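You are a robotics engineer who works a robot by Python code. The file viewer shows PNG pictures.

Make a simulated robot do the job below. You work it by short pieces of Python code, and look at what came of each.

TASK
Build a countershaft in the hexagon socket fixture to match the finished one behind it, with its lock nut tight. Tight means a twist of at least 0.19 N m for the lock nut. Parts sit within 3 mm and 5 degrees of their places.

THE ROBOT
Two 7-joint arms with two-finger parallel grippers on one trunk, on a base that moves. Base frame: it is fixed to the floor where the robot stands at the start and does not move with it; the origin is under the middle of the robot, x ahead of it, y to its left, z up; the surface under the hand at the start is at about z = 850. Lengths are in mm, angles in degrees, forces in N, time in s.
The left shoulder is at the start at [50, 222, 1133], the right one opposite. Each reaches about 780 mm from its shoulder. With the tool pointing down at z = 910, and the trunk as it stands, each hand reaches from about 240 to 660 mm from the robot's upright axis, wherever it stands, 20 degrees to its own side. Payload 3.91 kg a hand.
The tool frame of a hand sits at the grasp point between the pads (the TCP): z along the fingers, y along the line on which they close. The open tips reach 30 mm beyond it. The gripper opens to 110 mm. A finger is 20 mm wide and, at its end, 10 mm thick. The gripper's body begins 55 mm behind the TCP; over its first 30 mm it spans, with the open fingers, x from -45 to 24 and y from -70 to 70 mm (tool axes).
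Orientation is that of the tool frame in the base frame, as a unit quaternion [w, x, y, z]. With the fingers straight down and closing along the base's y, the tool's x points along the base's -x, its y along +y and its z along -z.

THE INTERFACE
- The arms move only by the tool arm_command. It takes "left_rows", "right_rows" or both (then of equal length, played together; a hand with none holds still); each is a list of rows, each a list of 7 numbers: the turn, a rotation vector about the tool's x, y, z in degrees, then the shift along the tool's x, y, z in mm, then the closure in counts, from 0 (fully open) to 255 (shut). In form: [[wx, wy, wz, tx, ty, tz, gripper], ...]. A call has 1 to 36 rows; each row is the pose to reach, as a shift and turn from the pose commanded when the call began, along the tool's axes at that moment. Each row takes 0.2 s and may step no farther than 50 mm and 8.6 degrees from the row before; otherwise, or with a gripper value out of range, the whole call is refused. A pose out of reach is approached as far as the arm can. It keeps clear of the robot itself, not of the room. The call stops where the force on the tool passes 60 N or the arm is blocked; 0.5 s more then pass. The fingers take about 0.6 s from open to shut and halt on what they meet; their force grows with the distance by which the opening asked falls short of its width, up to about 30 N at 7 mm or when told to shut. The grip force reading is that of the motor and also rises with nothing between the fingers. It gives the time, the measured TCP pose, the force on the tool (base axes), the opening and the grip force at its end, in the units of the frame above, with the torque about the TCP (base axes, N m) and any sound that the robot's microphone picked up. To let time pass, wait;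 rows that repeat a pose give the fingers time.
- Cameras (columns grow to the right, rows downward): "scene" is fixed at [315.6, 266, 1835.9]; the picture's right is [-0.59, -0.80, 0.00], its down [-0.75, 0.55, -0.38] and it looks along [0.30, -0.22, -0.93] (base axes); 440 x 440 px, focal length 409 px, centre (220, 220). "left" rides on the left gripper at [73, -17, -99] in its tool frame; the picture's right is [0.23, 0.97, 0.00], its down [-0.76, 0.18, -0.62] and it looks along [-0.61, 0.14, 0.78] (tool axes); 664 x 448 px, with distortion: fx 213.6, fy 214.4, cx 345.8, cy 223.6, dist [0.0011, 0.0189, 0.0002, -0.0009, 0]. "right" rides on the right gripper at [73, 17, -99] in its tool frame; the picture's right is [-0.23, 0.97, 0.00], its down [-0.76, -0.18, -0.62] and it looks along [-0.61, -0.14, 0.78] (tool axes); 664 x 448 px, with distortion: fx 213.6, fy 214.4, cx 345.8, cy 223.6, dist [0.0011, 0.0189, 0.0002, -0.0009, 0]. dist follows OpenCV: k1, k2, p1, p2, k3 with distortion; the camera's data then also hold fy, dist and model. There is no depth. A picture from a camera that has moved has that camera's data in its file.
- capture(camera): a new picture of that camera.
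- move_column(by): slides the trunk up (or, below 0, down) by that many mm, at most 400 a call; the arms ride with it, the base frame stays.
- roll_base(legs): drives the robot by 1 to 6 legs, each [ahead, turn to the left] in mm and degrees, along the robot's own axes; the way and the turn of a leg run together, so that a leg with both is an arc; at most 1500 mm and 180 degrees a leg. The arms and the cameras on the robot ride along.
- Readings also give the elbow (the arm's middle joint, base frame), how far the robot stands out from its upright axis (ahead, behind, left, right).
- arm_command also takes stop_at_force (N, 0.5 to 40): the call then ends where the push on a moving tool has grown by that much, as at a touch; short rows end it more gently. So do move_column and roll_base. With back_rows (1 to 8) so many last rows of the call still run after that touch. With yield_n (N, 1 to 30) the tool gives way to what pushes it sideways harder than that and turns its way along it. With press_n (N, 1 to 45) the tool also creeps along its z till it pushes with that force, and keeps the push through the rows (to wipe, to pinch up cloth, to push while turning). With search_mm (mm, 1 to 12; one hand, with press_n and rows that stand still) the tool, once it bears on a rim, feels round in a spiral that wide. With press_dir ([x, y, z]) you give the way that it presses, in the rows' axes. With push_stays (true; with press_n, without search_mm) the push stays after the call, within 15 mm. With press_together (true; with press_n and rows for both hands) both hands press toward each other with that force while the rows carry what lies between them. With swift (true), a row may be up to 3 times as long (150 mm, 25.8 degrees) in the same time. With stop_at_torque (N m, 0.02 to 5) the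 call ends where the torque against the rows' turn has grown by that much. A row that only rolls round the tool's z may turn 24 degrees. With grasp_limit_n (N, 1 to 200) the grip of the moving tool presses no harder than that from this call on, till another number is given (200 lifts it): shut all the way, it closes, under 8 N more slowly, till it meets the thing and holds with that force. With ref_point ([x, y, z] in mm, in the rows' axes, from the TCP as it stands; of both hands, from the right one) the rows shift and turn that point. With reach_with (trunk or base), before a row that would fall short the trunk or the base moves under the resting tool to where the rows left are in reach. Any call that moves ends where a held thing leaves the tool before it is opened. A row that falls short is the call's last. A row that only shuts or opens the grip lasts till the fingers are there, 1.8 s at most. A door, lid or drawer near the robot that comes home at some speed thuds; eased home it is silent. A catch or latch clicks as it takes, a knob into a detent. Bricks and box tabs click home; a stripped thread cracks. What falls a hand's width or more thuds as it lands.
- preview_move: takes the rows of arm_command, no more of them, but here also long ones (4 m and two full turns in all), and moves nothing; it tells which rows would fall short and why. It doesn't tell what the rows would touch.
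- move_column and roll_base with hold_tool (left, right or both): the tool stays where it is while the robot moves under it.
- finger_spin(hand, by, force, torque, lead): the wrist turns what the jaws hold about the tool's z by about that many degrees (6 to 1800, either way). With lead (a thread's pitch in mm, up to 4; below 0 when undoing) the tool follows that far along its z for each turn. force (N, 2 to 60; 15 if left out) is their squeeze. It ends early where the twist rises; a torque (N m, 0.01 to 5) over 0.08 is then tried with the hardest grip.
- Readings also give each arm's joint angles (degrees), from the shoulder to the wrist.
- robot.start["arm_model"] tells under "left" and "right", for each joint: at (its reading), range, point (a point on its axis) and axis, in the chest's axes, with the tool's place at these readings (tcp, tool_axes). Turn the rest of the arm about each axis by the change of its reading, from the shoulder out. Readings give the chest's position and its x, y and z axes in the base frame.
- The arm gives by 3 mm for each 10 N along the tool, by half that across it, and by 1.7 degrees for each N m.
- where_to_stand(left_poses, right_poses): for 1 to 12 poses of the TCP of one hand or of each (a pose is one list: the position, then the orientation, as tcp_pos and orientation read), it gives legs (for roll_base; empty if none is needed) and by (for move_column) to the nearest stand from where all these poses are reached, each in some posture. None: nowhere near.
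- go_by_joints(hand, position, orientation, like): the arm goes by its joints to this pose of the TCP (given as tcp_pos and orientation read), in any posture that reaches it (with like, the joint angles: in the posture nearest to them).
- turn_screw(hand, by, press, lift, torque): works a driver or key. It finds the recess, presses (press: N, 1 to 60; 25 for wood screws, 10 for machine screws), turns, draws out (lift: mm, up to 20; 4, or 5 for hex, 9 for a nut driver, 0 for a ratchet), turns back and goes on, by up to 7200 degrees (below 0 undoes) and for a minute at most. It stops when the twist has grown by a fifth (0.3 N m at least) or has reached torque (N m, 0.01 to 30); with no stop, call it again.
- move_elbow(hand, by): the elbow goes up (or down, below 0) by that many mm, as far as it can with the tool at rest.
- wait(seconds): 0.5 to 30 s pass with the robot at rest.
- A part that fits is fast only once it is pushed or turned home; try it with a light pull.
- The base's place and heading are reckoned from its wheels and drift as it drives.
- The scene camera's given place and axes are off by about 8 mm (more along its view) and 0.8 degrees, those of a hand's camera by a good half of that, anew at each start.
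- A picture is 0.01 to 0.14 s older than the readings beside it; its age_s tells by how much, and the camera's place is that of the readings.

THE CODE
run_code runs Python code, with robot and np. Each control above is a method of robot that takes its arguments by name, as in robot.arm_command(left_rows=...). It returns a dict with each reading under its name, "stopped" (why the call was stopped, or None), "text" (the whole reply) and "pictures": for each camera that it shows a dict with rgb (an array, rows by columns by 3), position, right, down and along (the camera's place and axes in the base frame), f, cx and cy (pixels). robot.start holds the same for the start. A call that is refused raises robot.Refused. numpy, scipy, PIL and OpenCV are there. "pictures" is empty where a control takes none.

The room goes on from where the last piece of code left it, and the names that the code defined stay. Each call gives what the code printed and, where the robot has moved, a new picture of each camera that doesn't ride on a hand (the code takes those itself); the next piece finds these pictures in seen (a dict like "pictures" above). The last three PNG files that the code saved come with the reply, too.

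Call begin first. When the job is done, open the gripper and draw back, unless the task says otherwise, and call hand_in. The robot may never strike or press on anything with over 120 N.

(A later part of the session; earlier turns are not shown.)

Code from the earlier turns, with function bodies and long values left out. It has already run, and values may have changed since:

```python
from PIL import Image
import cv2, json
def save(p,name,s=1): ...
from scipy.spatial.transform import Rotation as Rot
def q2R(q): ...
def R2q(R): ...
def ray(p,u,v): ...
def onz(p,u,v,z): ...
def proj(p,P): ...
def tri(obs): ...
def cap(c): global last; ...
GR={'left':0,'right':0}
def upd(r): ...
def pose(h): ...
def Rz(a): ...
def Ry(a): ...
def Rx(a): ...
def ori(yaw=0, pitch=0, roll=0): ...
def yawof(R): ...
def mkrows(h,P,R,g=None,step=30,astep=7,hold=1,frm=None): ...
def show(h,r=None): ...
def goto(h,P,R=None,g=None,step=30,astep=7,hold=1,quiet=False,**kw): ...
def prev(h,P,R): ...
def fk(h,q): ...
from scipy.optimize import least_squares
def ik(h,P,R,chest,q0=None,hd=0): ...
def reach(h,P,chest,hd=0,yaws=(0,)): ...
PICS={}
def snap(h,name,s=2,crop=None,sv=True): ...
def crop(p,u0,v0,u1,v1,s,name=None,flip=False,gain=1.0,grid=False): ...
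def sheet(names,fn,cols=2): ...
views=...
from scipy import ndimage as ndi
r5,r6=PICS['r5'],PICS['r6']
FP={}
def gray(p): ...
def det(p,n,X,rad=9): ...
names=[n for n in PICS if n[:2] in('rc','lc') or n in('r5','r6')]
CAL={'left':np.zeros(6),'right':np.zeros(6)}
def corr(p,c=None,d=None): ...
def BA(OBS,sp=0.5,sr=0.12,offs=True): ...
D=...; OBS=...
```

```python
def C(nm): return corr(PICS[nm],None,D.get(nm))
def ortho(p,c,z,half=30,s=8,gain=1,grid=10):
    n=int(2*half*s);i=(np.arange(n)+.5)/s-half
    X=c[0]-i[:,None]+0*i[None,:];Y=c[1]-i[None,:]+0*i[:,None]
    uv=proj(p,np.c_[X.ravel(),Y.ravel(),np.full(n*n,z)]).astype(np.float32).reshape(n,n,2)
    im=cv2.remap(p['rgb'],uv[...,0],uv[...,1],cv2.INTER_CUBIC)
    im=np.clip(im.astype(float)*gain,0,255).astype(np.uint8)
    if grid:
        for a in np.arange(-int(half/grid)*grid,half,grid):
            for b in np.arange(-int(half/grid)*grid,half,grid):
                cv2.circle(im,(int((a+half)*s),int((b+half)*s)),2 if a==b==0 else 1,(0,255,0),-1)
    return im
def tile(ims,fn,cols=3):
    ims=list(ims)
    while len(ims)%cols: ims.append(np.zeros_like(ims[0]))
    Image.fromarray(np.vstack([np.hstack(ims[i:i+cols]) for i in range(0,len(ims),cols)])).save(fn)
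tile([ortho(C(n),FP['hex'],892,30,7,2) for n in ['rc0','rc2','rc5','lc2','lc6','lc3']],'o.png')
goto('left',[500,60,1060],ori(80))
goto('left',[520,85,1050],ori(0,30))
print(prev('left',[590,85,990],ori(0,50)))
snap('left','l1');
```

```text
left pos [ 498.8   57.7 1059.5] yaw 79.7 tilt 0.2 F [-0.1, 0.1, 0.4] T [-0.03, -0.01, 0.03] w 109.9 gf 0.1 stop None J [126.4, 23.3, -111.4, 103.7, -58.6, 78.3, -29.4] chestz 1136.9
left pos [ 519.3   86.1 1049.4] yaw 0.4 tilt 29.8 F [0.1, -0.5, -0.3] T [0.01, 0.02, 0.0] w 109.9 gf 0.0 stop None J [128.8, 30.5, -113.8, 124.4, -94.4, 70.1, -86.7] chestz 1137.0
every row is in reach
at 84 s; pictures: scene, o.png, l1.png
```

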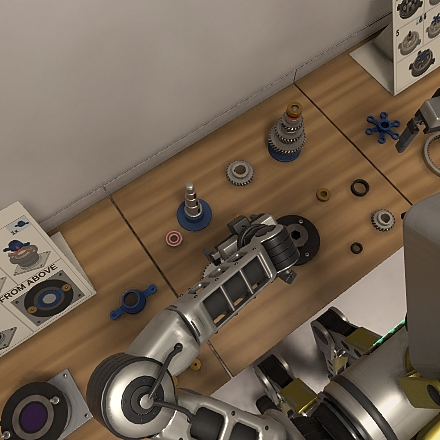

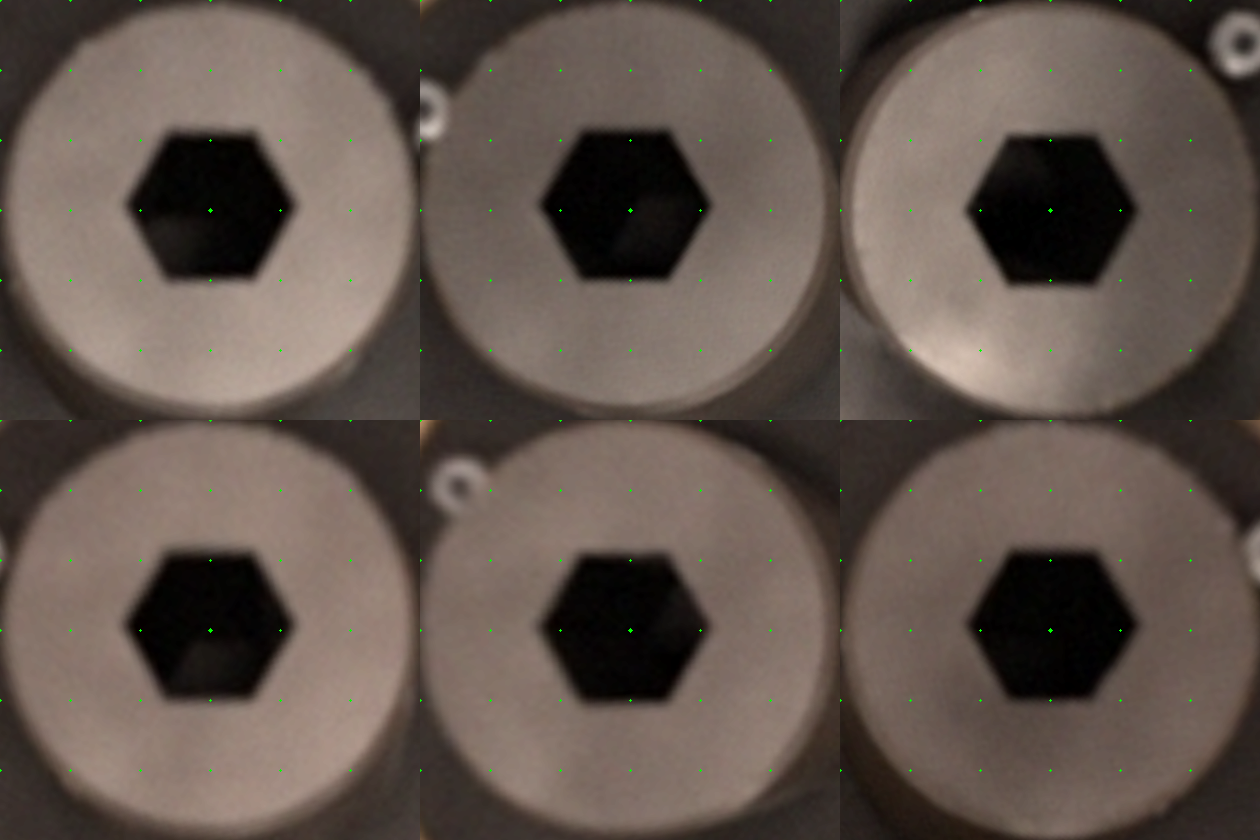

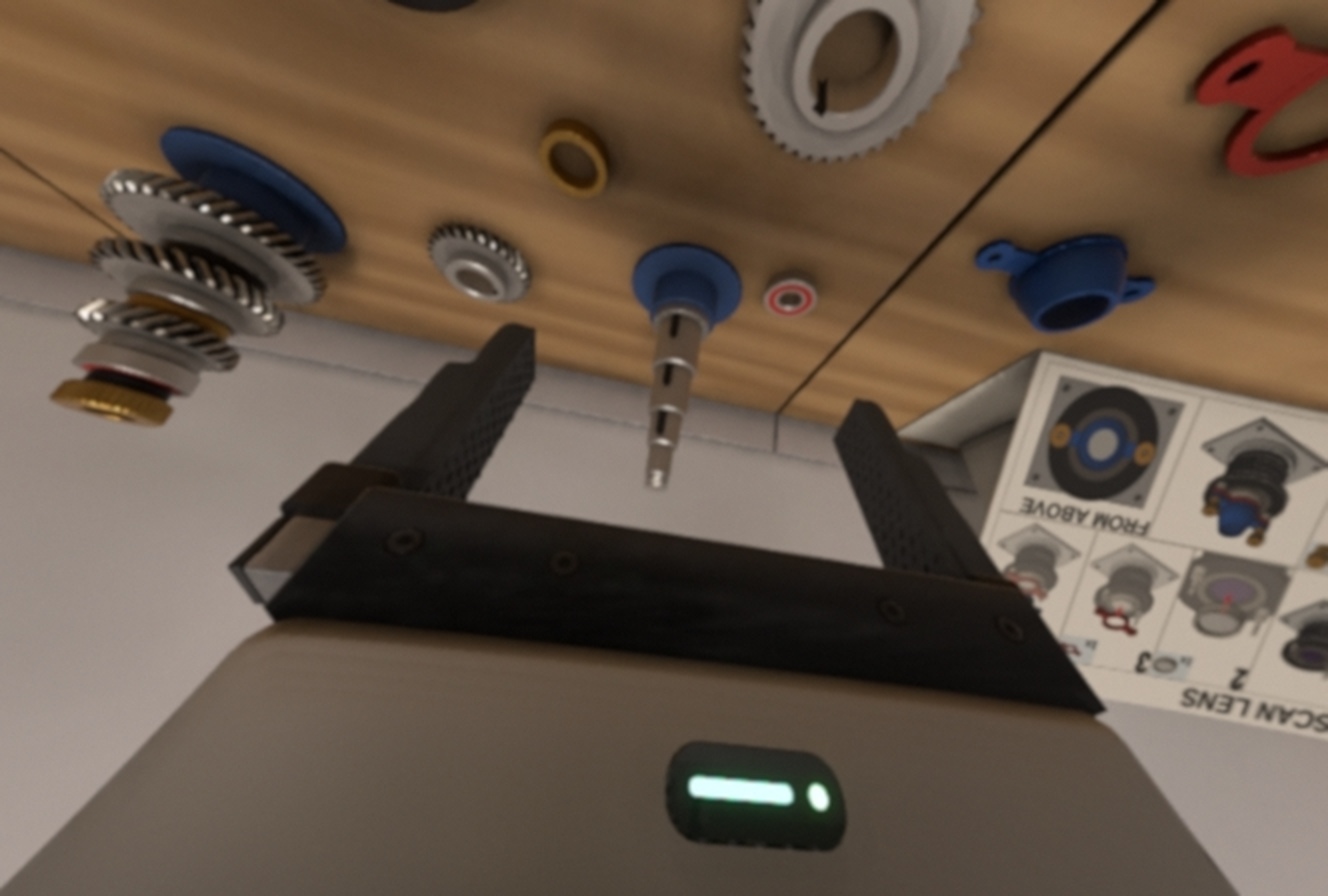

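```python
goto('left',[600,85,1000],ori(0,50))
p=snap('left','l2',sv=False);crop(p,270,0,400,270,5,'c1.png',flip=True,gain=1.4)
l1,l2=C('l1'),C('l2')
print(onz(l1,686/2,288/2,856))
goto('left',[600,85,950],ori(0,50))
p=snap('left','l3',sv=False);crop(p,270,0,400,270,5,'c2.png',flip=True,gain=1.4);
```

```text
left pos [601.2  85.6 999.9] yaw 0.1 tilt 50.0 F [0.1, 0.3, 0.3] T [0.01, 0.02, -0.02] w 109.9 gf 0.1 stop None J [119.0, 25.1, -124.4, 119.9, -131.4, 66.3, -69.8] chestz 1136.2
[675.78  90.33 856.  ]
left pos [600.8  84.7 949.6] yaw 0.1 tilt 50.2 F [-0.8, -0.5, 0.6] T [0.01, -0.04, 0.0] w 109.9 gf 0.1 stop None J [111.8, 23.3, -127.3, 118.7, -140.3, 67.1, -64.4] chestz 1136.2
at 87 s; pictures: scene, c1.png, c2.png
```

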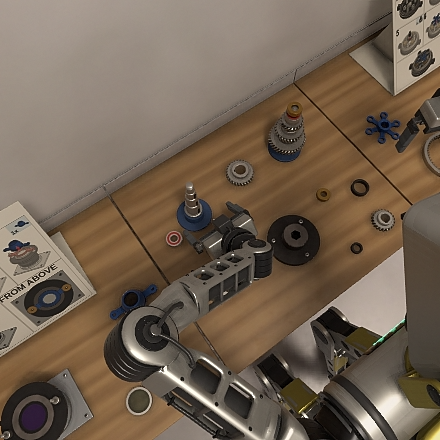

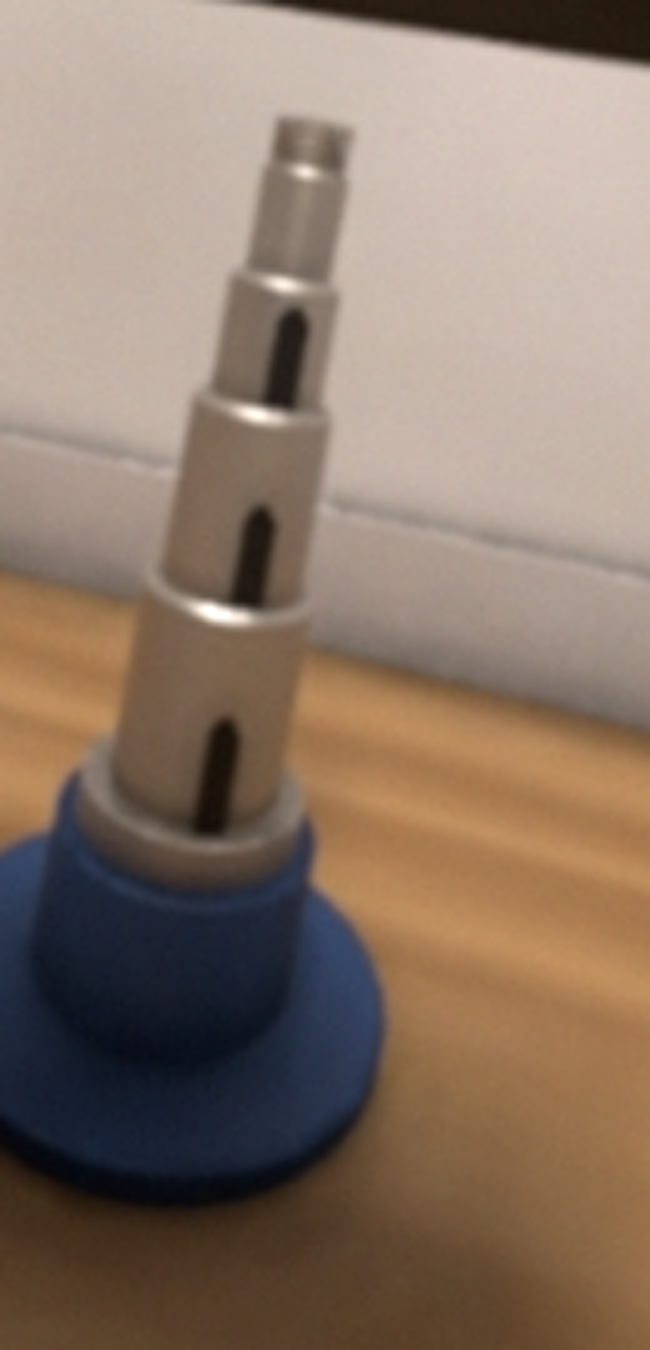

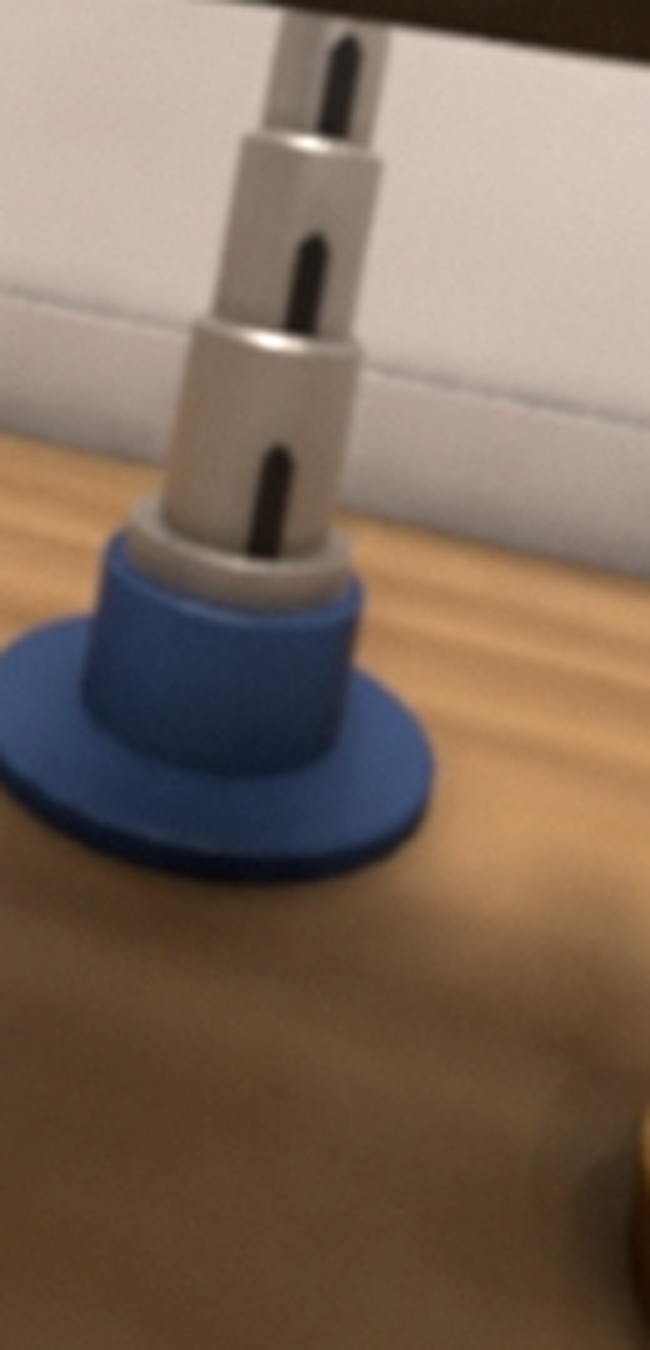

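```python
def side(p,c,z0,z1,half=30,s=6,gain=1.3,off=0,lab=True):
    d=np.array(c[:2])-p['position'][:2];d/=np.linalg.norm(d);rt=np.array([d[1],-d[0]])
    n=int(2*half*s);m=int((z1-z0)*s)
    a=(np.arange(n)+.5)/s-half;z=z1-(np.arange(m)+.5)/s
    A,Z=np.meshgrid(a,z)
    P=np.c_[c[0]+A.ravel()*rt[0]-off*d[0],c[1]+A.ravel()*rt[1]-off*d[1],Z.ravel()]
    uv=proj(p,P).astype(np.float32).reshape(m,n,2)
    im=cv2.remap(p['rgb'],uv[...,0],uv[...,1],cv2.INTER_CUBIC)
    im=np.clip(im.astype(float)*gain,0,255).astype(np.uint8)
    if lab:
        for zz in range(int(np.ceil(z0/10)*10),int(z1),10):
            y=int((z1-zz)*s);cv2.putText(im,str(zz),(0,y+4),0,0.4,(255,255,0),1)
            for aa in np.arange(-int(half/10)*10,half,10): cv2.circle(im,(int((aa+half)*s),y),1,(0,255,0) if aa else (255,0,0),-1)
    return im
SH=np.array([676,89.5])
tile([side(C(n),SH,840,1040,28,5) for n in ['l1','l2','l3','lc4','lc7']],'o.png',5)
for n in ['l1','l2','l3','lc4','lc7']:
    d=SH-C(n)['position'][:2];print(n,C(n)['position'],np.degrees(np.arctan2(d[1],d[0])))
MD=np.array([686,-222])
tile([side(C(n),MD,840,1040,50,5) for n in ['r2','r3','r4']],'o2.png',3)
```

```text
l1 [ 405.77   67.09 1100.98] 4.741707243227599
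l2 [ 475.33   64.6  1007.5 ] 7.073141728706642
l3 [474.03  64.7  957.8 ] 7.001510833799635
lc4 [ 412.82  -22.81 1122.18] 23.110216690966954
lc7 [ 522.92 -122.75 1130.88] 54.20116798174852
at 87 s; pictures: o.png, o2.png
```

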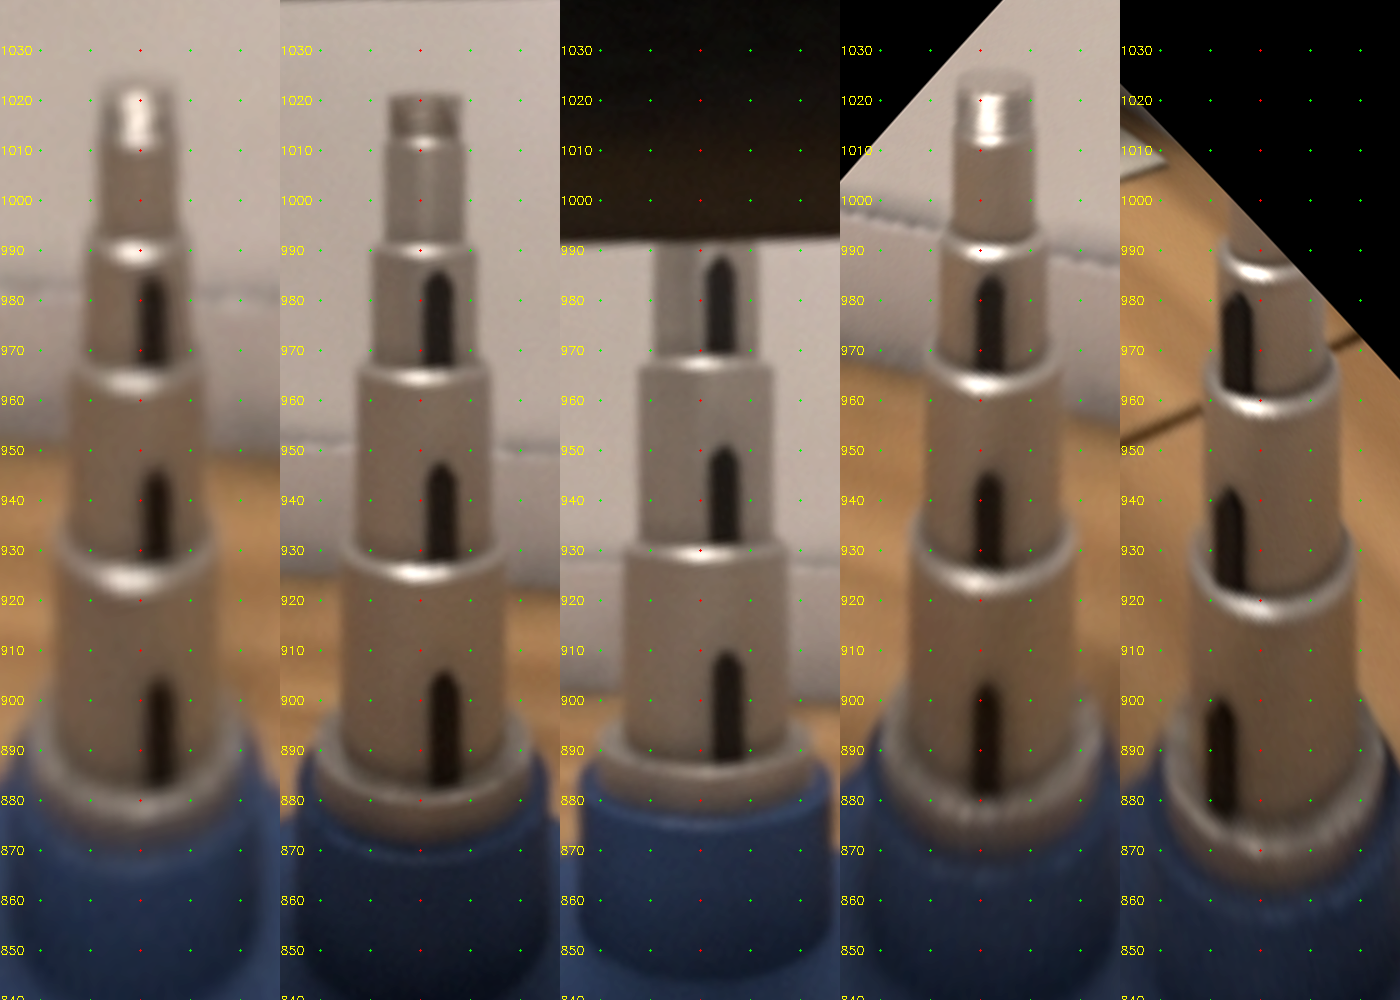

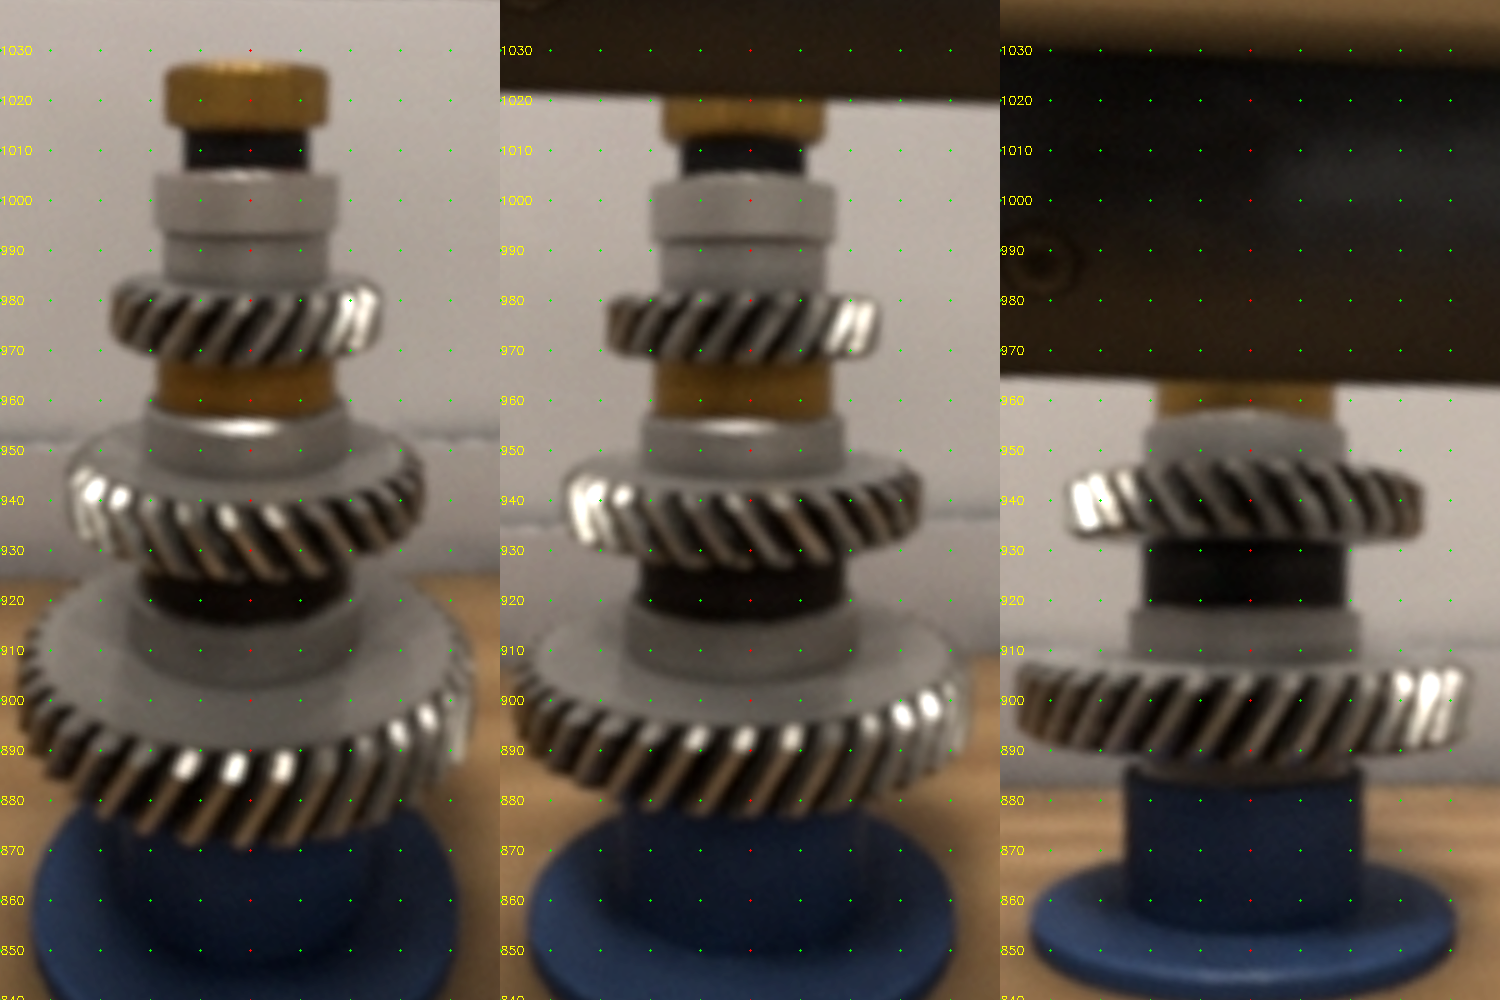

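```python
SH=np.array([679,88.8])
goto('left',[570,85,1020],ori(0,45))
goto('left',[590,85,1080],ori(19.5,0))
print(prev('left',[679,88.8,1075],ori(19.5)))
goto('left',[679,88.8,1075],ori(19.5))
p=snap('left','l4')
print(prev('left',[679,88.8,977],ori(19.5)))
tile([ortho(C('l4'),SH,z,25,8,1.3) for z in (1022,992,893)],'o.png')
```

```text
left pos [ 569.5   86.  1020.5] yaw -0.3 tilt 45.1 F [-0.5, 0.5, -0.7] T [0.01, -0.01, -0.01] w 109.9 gf 0.0 stop None J [124.0, 27.2, -121.4, 124.5, -120.9, 67.2, -73.6] chestz 1135.8
left pos [ 589.3   82.8 1079. ] yaw 19.2 tilt 0.5 F [-0.3, 0.8, -0.2] T [0.01, -0.01, 0.0] w 109.9 gf 0.1 stop None J [119.7, 20.6, -109.0, 80.5, -61.2, 87.8, -106.0] chestz 1136.1
every row is in reach
left pos [ 679.1   87.5 1077.6] yaw 19.7 tilt 0.3 F [-0.5, -0.2, 0.2] T [0.0, -0.01, 0.02] w 109.9 gf 0.2 stop None J [111.6, 8.2, -108.9, 47.4, -64.0, 93.4, -123.8] chestz 1136.2
every row is in reach
at 92 s; pictures: scene, l4.png, o.png
```

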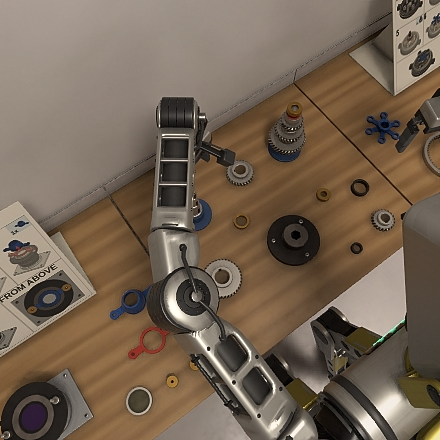

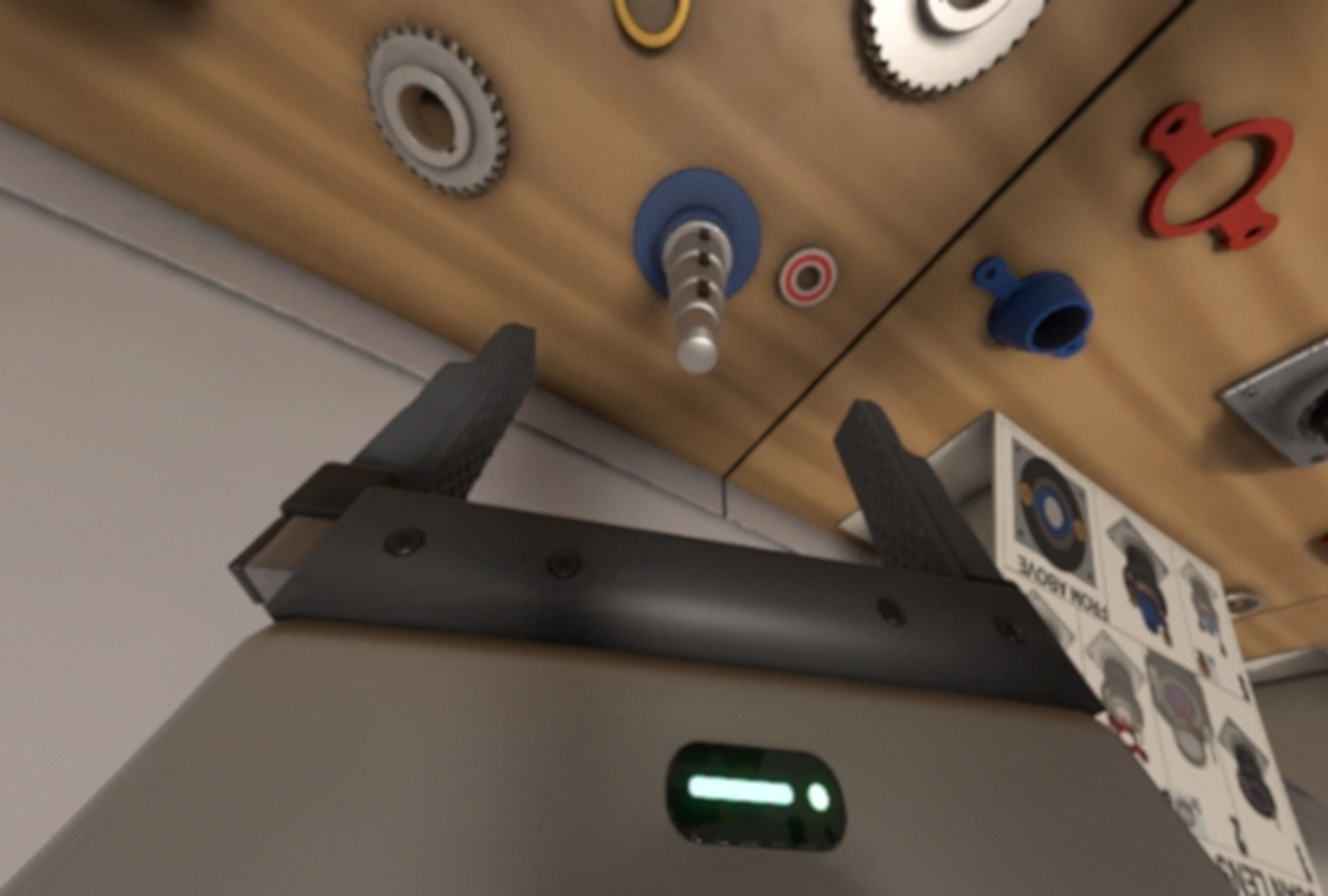

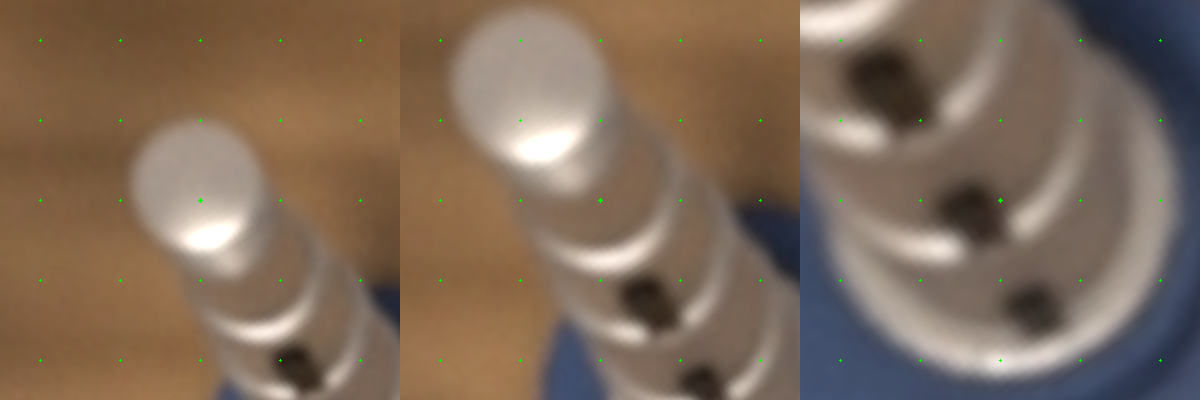

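```python
for k in range(6):
    d=2*(-1)**k
    upd(robot.arm_command(left_rows=[[0,0,0,0,0,d,0]]*2));show('left')
for k in range(3):
    upd(robot.arm_command(left_rows=[[0,0,0,0,0,0,0]]*2));show('left')
goto('left',[679,88.8,1075],ori(100));snap('left','l5',sv=False)
goto('left',[679,88.8,1075],ori(-30));snap('left','l6',sv=False)
tile([ortho(C(n),SH,z,25,8,1.3) for z in (1023,893) for n in ('l4','l5','l6')],'o.png')
```

```text
left pos [ 678.9   89.5 1075.6] yaw 19.8 tilt 0.3 F [-0.5, 0.3, 1.2] T [0.03, 0.01, 0.01] w 109.9 gf 0.2 stop None J [111.5, 8.4, -109.0, 47.9, -64.2, 93.0, -123.6] chestz 1136.1
left pos [ 681.    89.2 1077.2] yaw 19.8 tilt 0.3 F [-0.3, -0.7, 0.4] T [0.0, -0.03, -0.02] w 109.9 gf 0.1 stop None J [111.6, 8.4, -109.0, 47.5, -64.2, 93.2, -123.8] chestz 1136.2
left pos [ 679.    89.7 1073.4] yaw 19.7 tilt 0.3 F [0.3, -0.5, -0.6] T [0.03, 0.04, -0.03] w 109.9 gf 0.2 stop None J [111.3, 8.5, -109.0, 47.9, -64.3, 92.9, -123.6] chestz 1136.1
left pos [ 679.6   89.6 1076.6] yaw 19.8 tilt 0.2 F [0.1, 0.0, 0.0] T [0.01, -0.04, -0.02] w 109.9 gf 0.0 stop None J [111.5, 8.5, -108.9, 47.7, -64.2, 93.1, -123.7] chestz 1136.2
left pos [ 679.4   89.4 1074.2] yaw 19.8 tilt 0.2 F [-1.5, 0.5, -0.5] T [0.0, 0.01, 0.06] w 109.9 gf 0.0 stop None J [111.4, 8.5, -109.0, 47.9, -64.3, 93.0, -123.6] chestz 1136.1
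left pos [ 680.5   89.8 1075.4] yaw 19.8 tilt 0.2 F [-0.4, -0.4, 0.6] T [0.01, 0.01, -0.01] w 109.9 gf 0.1 stop None J [111.5, 8.5, -108.9, 47.7, -64.3, 93.1, -123.7] chestz 1136.1
left pos [ 680.6   89.8 1075.5] yaw 19.8 tilt 0.2 F [-0.4, 0.6, -0.7] T [0.0, 0.0, 0.03] w 109.9 gf 0.0 stop None J [111.5, 8.5, -108.9, 47.7, -64.3, 93.1, -123.7] chestz 1136.1
left pos [ 680.5   89.8 1075.5] yaw 19.8 tilt 0.2 F [0.0, 0.2, 1.4] T [0.02, -0.04, 0.03] w 109.9 gf 0.0 stop None J [111.5, 8.5, -108.9, 47.7, -64.3, 93.1, -123.7] chestz 1136.1
left pos [ 680.5   89.8 1075.4] yaw 19.8 tilt 0.2 F [-0.8, -0.9, -1.1] T [0.01, -0.02, 0.0] w 109.9 gf 0.0 stop None J [111.5, 8.5, -108.9, 47.7, -64.3, 93.1, -123.7] chestz 1136.1
left pos [ 678.1   89.  1075.8] yaw 99.8 tilt 0.3 F [0.6, 0.3, 0.0] T [-0.01, -0.04, -0.03] w 109.9 gf 0.0 stop None J [114.4, 7.7, -116.3, 48.7, -57.5, 90.0, -44.6] chestz 1138.3
left pos [ 679.5   90.2 1075. ] yaw -29.8 tilt 0.1 F [-1.0, 0.4, -0.6] T [0.01, -0.01, 0.0] w 109.9 gf 0.2 stop None J [108.6, 9.2, -102.3, 47.7, -70.4, 95.8, -172.2] chestz 1138.5
at 105 s; pictures: scene, o.png
```

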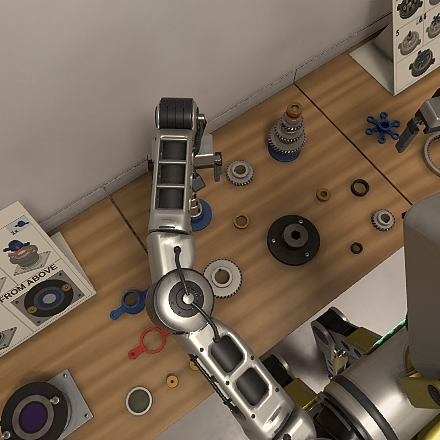

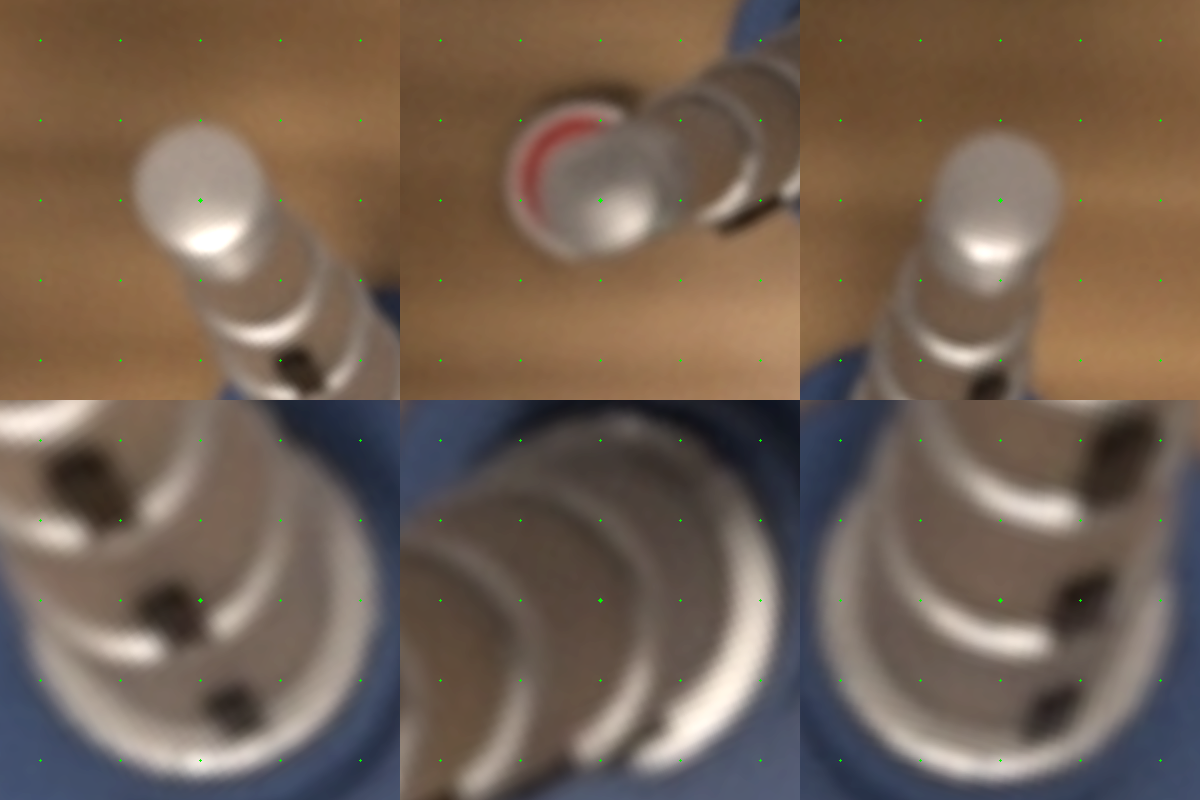

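```python
EST={}
def est(h): return EST.get(h) or pose(h)
def go(h,P=None,R=None,g=None,step=30,astep=7,hold=1,quiet=False,**kw):
    p0,R0_=est(h)
    if P is None:P=p0
    if R is None:R=R0_
    P=np.array(P,float)
    if g is not None: GR[h]=g
    rows=mkrows(h,P,R,GR[h],step,astep,hold,frm=(p0,R0_))
    assert len(rows)<=36,len(rows)
    r=upd(robot.arm_command(**{h+'_rows':rows},**kw))
    pm,Rm=pose(h)
    if r['stopped'] or np.linalg.norm(pm-P)>3 or 'press_n' in kw or 'yield_n' in kw: EST[h]=(pm,Rm)
    else:
        k=0.35 if np.linalg.norm(P-p0)<40 and Rot.from_matrix(R0_.T@R).magnitude()<.3 else 0.7
        EST[h]=(P+k*(pm-P),R@Rot.from_rotvec(k*Rot.from_matrix(R.T@Rm).as_rotvec()).as_matrix())
    if not quiet: show(h)
    for k_ in r:
        if 'sound' in k_: print('SOUND',r[k_])
    return r
def wg(w): return int(round(np.clip((110-w)/110*255,0,255)))
SH=np.array([679.7,89.0])
go('left',[*SH,1070],ori(19.5),g=wg(60))
go('left',[*SH,1020],ori(19.5),step=15)
go('left',[*SH,978],ori(19.5),step=10,stop_at_force=6)
p=snap('left','l7')
```

```text
left pos [ 677.8   88.9 1070.1] yaw 19.5 tilt 0.4 F [-0.9, 0.9, 0.3] T [0.01, 0.01, -0.01] w 60.4 gf 0.0 stop None J [109.2, 9.7, -104.6, 49.5, -68.5, 93.8, -122.3] chestz 1138.5
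left pos [ 682.    89.9 1020. ] yaw 19.5 tilt 0.4 F [0.1, 0.9, -0.3] T [-0.01, 0.01, 0.0] w 60.4 gf 0.0 stop None J [105.4, 10.2, -107.9, 51.6, -68.5, 88.2, -121.9] chestz 1138.4
left pos [678.1  87.6 977. ] yaw 19.3 tilt 0.3 F [0.0, 0.0, -0.5] T [0.0, -0.02, 0.0] w 60.4 gf 0.0 stop None J [101.8, 11.4, -108.9, 54.8, -70.6, 83.7, -120.1] chestz 1138.4
at 111 s; pictures: scene, l7.png
```

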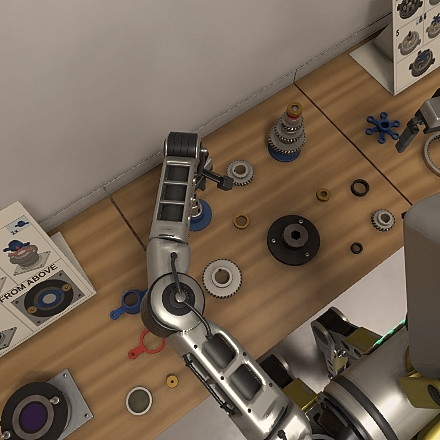

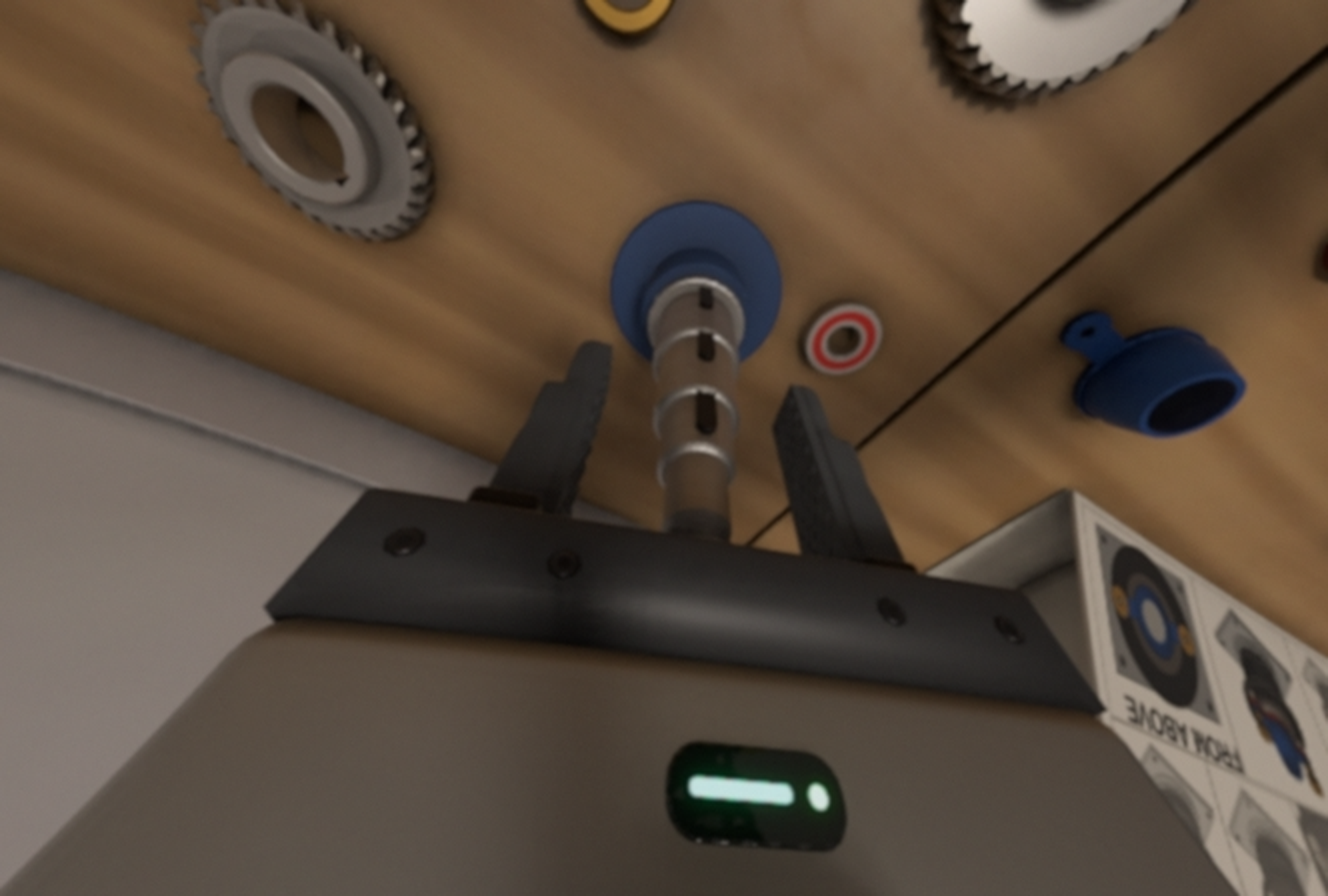

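```python
def overlay(p,curves,u0,v0,u1,v1,s=6,gain=1.3,fn=None):
    im=crop(p,u0,v0,u1,v1,s,gain=gain)
    for cv_ in curves:
        uv=(proj(p,cv_)-[u0,v0]+.5)*s-.5
        for a,b in uv: 
            if abs(a)<1e4 and abs(b)<1e4: cv2.circle(im,(int(round(a)),int(round(b))),1,(0,255,0),-1)
    if fn: Image.fromarray(im).save(fn)
    return im
def circ(c,z,r,n=40):
    t=np.linspace(0,2*np.pi,n,endpoint=False);return np.c_[c[0]+r*np.cos(t),c[1]+r*np.sin(t),np.full(n,z)]
p=C('l7');t=p['tcp']
cs=[circ(t,856,42.5),circ(t,893,21.5),circ(t,931,16),circ(t,968,13),circ(t,992,10)]
for sy in(-1,1): cs.append(t+np.array([[x,sy*30.2,z] for x in(-10,10) for z in range(-20,31,2)])@p['R'].T)
overlay(p,cs,260,90,440,280,6,fn='o.png');
tile([ortho(p,t,z,50,5,1.3) for z in (856,893)],'o2.png',2)
```

```text
at 111 s; pictures: o.png, o2.png
```

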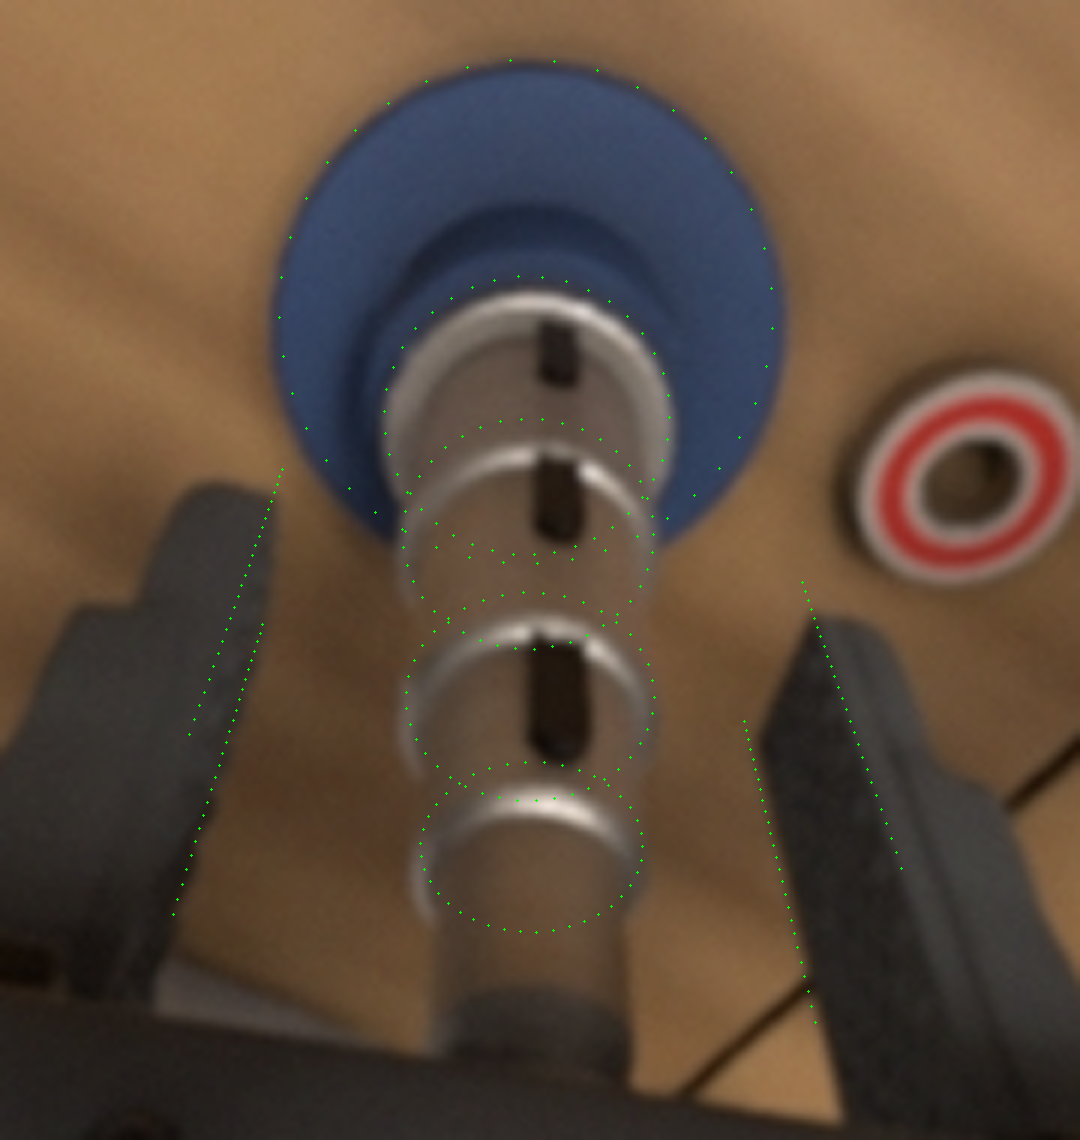

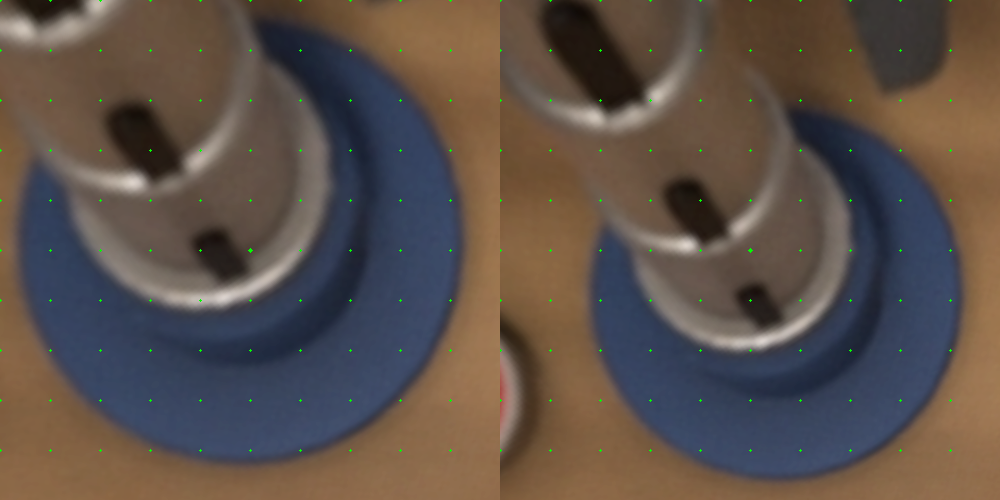

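```python
def fine(h,P,R=None,tol=0.7,n=4,quiet=False):
    P=np.array(P,float)
    for i in range(n):
        pm,Rm=pose(h)
        if R is None:R=Rm
        e=P-pm;ea=Rot.from_matrix(Rm.T@R).as_rotvec(degrees=True)
        if np.linalg.norm(e[:2])<tol and abs(e[2])<1.0 and np.linalg.norm(ea)<0.45: break
        t=Rm.T@e*0.7;w=ea*0.7
        upd(robot.arm_command(**{h+'_rows':[[*map(float,w),*map(float,t),GR[h]]]*2}))
        if not quiet: print('   fine',pose(h)[0])
    EST[h]=pose(h);show(h)
def grip(h,g,n=4,**kw):
    GR[h]=g
    r=upd(robot.arm_command(**{h+'_rows':[[0,0,0,0,0,0,g]]*n},**kw));show(h);return r
SH=np.array([679.9,89.3])
fine('left',[*SH,976],ori(19.5))
grip('left',wg(36),2)
r=grip('left',255);print(r['text'])
p=snap('left','l8',sv=False);crop(p,260,90,440,280,6,'o.png',gain=1.3);
```

```text
fine [680.3  89.9 976.4]
   fine [678.8  88.8 975. ]
   fine [681.4  90.  976. ]
   fine [680.   89.6 976.6]
left pos [680.   89.6 976.6] yaw 19.5 tilt 0.3 F [-0.3, 0.3, -0.7] T [0.0, 0.0, -0.03] w 60.4 gf 0.0 stop None J [101.7, 11.2, -109.1, 54.6, -71.0, 83.6, -120.1] chestz 1138.4
left pos [678.9  89.1 976.9] yaw 19.5 tilt 0.3 F [0.8, -0.2, -0.3] T [0.01, -0.04, 0.02] w 35.3 gf 0.1 stop None J [101.8, 11.4, -109.1, 55.1, -71.0, 83.5, -119.9] chestz 1138.4
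left pos [679.1  88.8 976.9] yaw 19.5 tilt 0.4 F [1.7, -1.8, 0.5] T [0.0, 0.04, 0.0] w 27.5 gf 29.6 stop None J [101.8, 11.3, -109.1, 54.9, -71.0, 83.6, -119.9] chestz 1138.4
time_s: 115.1
left_tcp_pos: [679.1, 88.8, 976.9]
left_orientation: [0.001, -0.169, 0.986, 0.003]
left_contact_force: [1.7, -1.8, 0.5]
left_mean force: [0.55, -1.06, 0.1]
left_torque: [0.0, 0.04, 0.0]
left_width: 27.5
left_grasp_force: 29.6
left_joint angles: [101.8, 11.3, -109.1, 54.9, -71.0, 83.6, -119.9]
left_elbow: [452.1, 260.8, 1192.2]
right_tcp_pos: [449.3, -358.9, 1100.0]
right_orientation: [0.001, 0.175, 0.985, 0.001]
right_contact_force: [-0.4, -0.3, -0.4]
right_mean force: [0.05, -0.02, -0.17]
right_torque: [-0.01, 0.01, 0.01]
right_width: 109.7
right_grasp_force: 0.2
right_joint angles: [101.9, 77.4, -72.6, 113.3, -75.1, 115.2, -120.4]
right_elbow: [234.7, -510.0, 1160.5]
left joints allow a turn about the tool's z of: [50.0, -300.0]
trunk travel left (down, up): [-379.0, 103.0]
robot x, y, heading: [108.3, 1.2, -0.1]
stands out: [619.0, 293.0, 334.0, 573.0]
chest position: [108.5, -1.2, 1138.4]
chest axes: [[1.0, -0.002, -0.0001], [0.002, 1.0, 0.0001], [0.0001, -0.0001, 1.0]]
at 116 s; pictures: scene, o.png
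```

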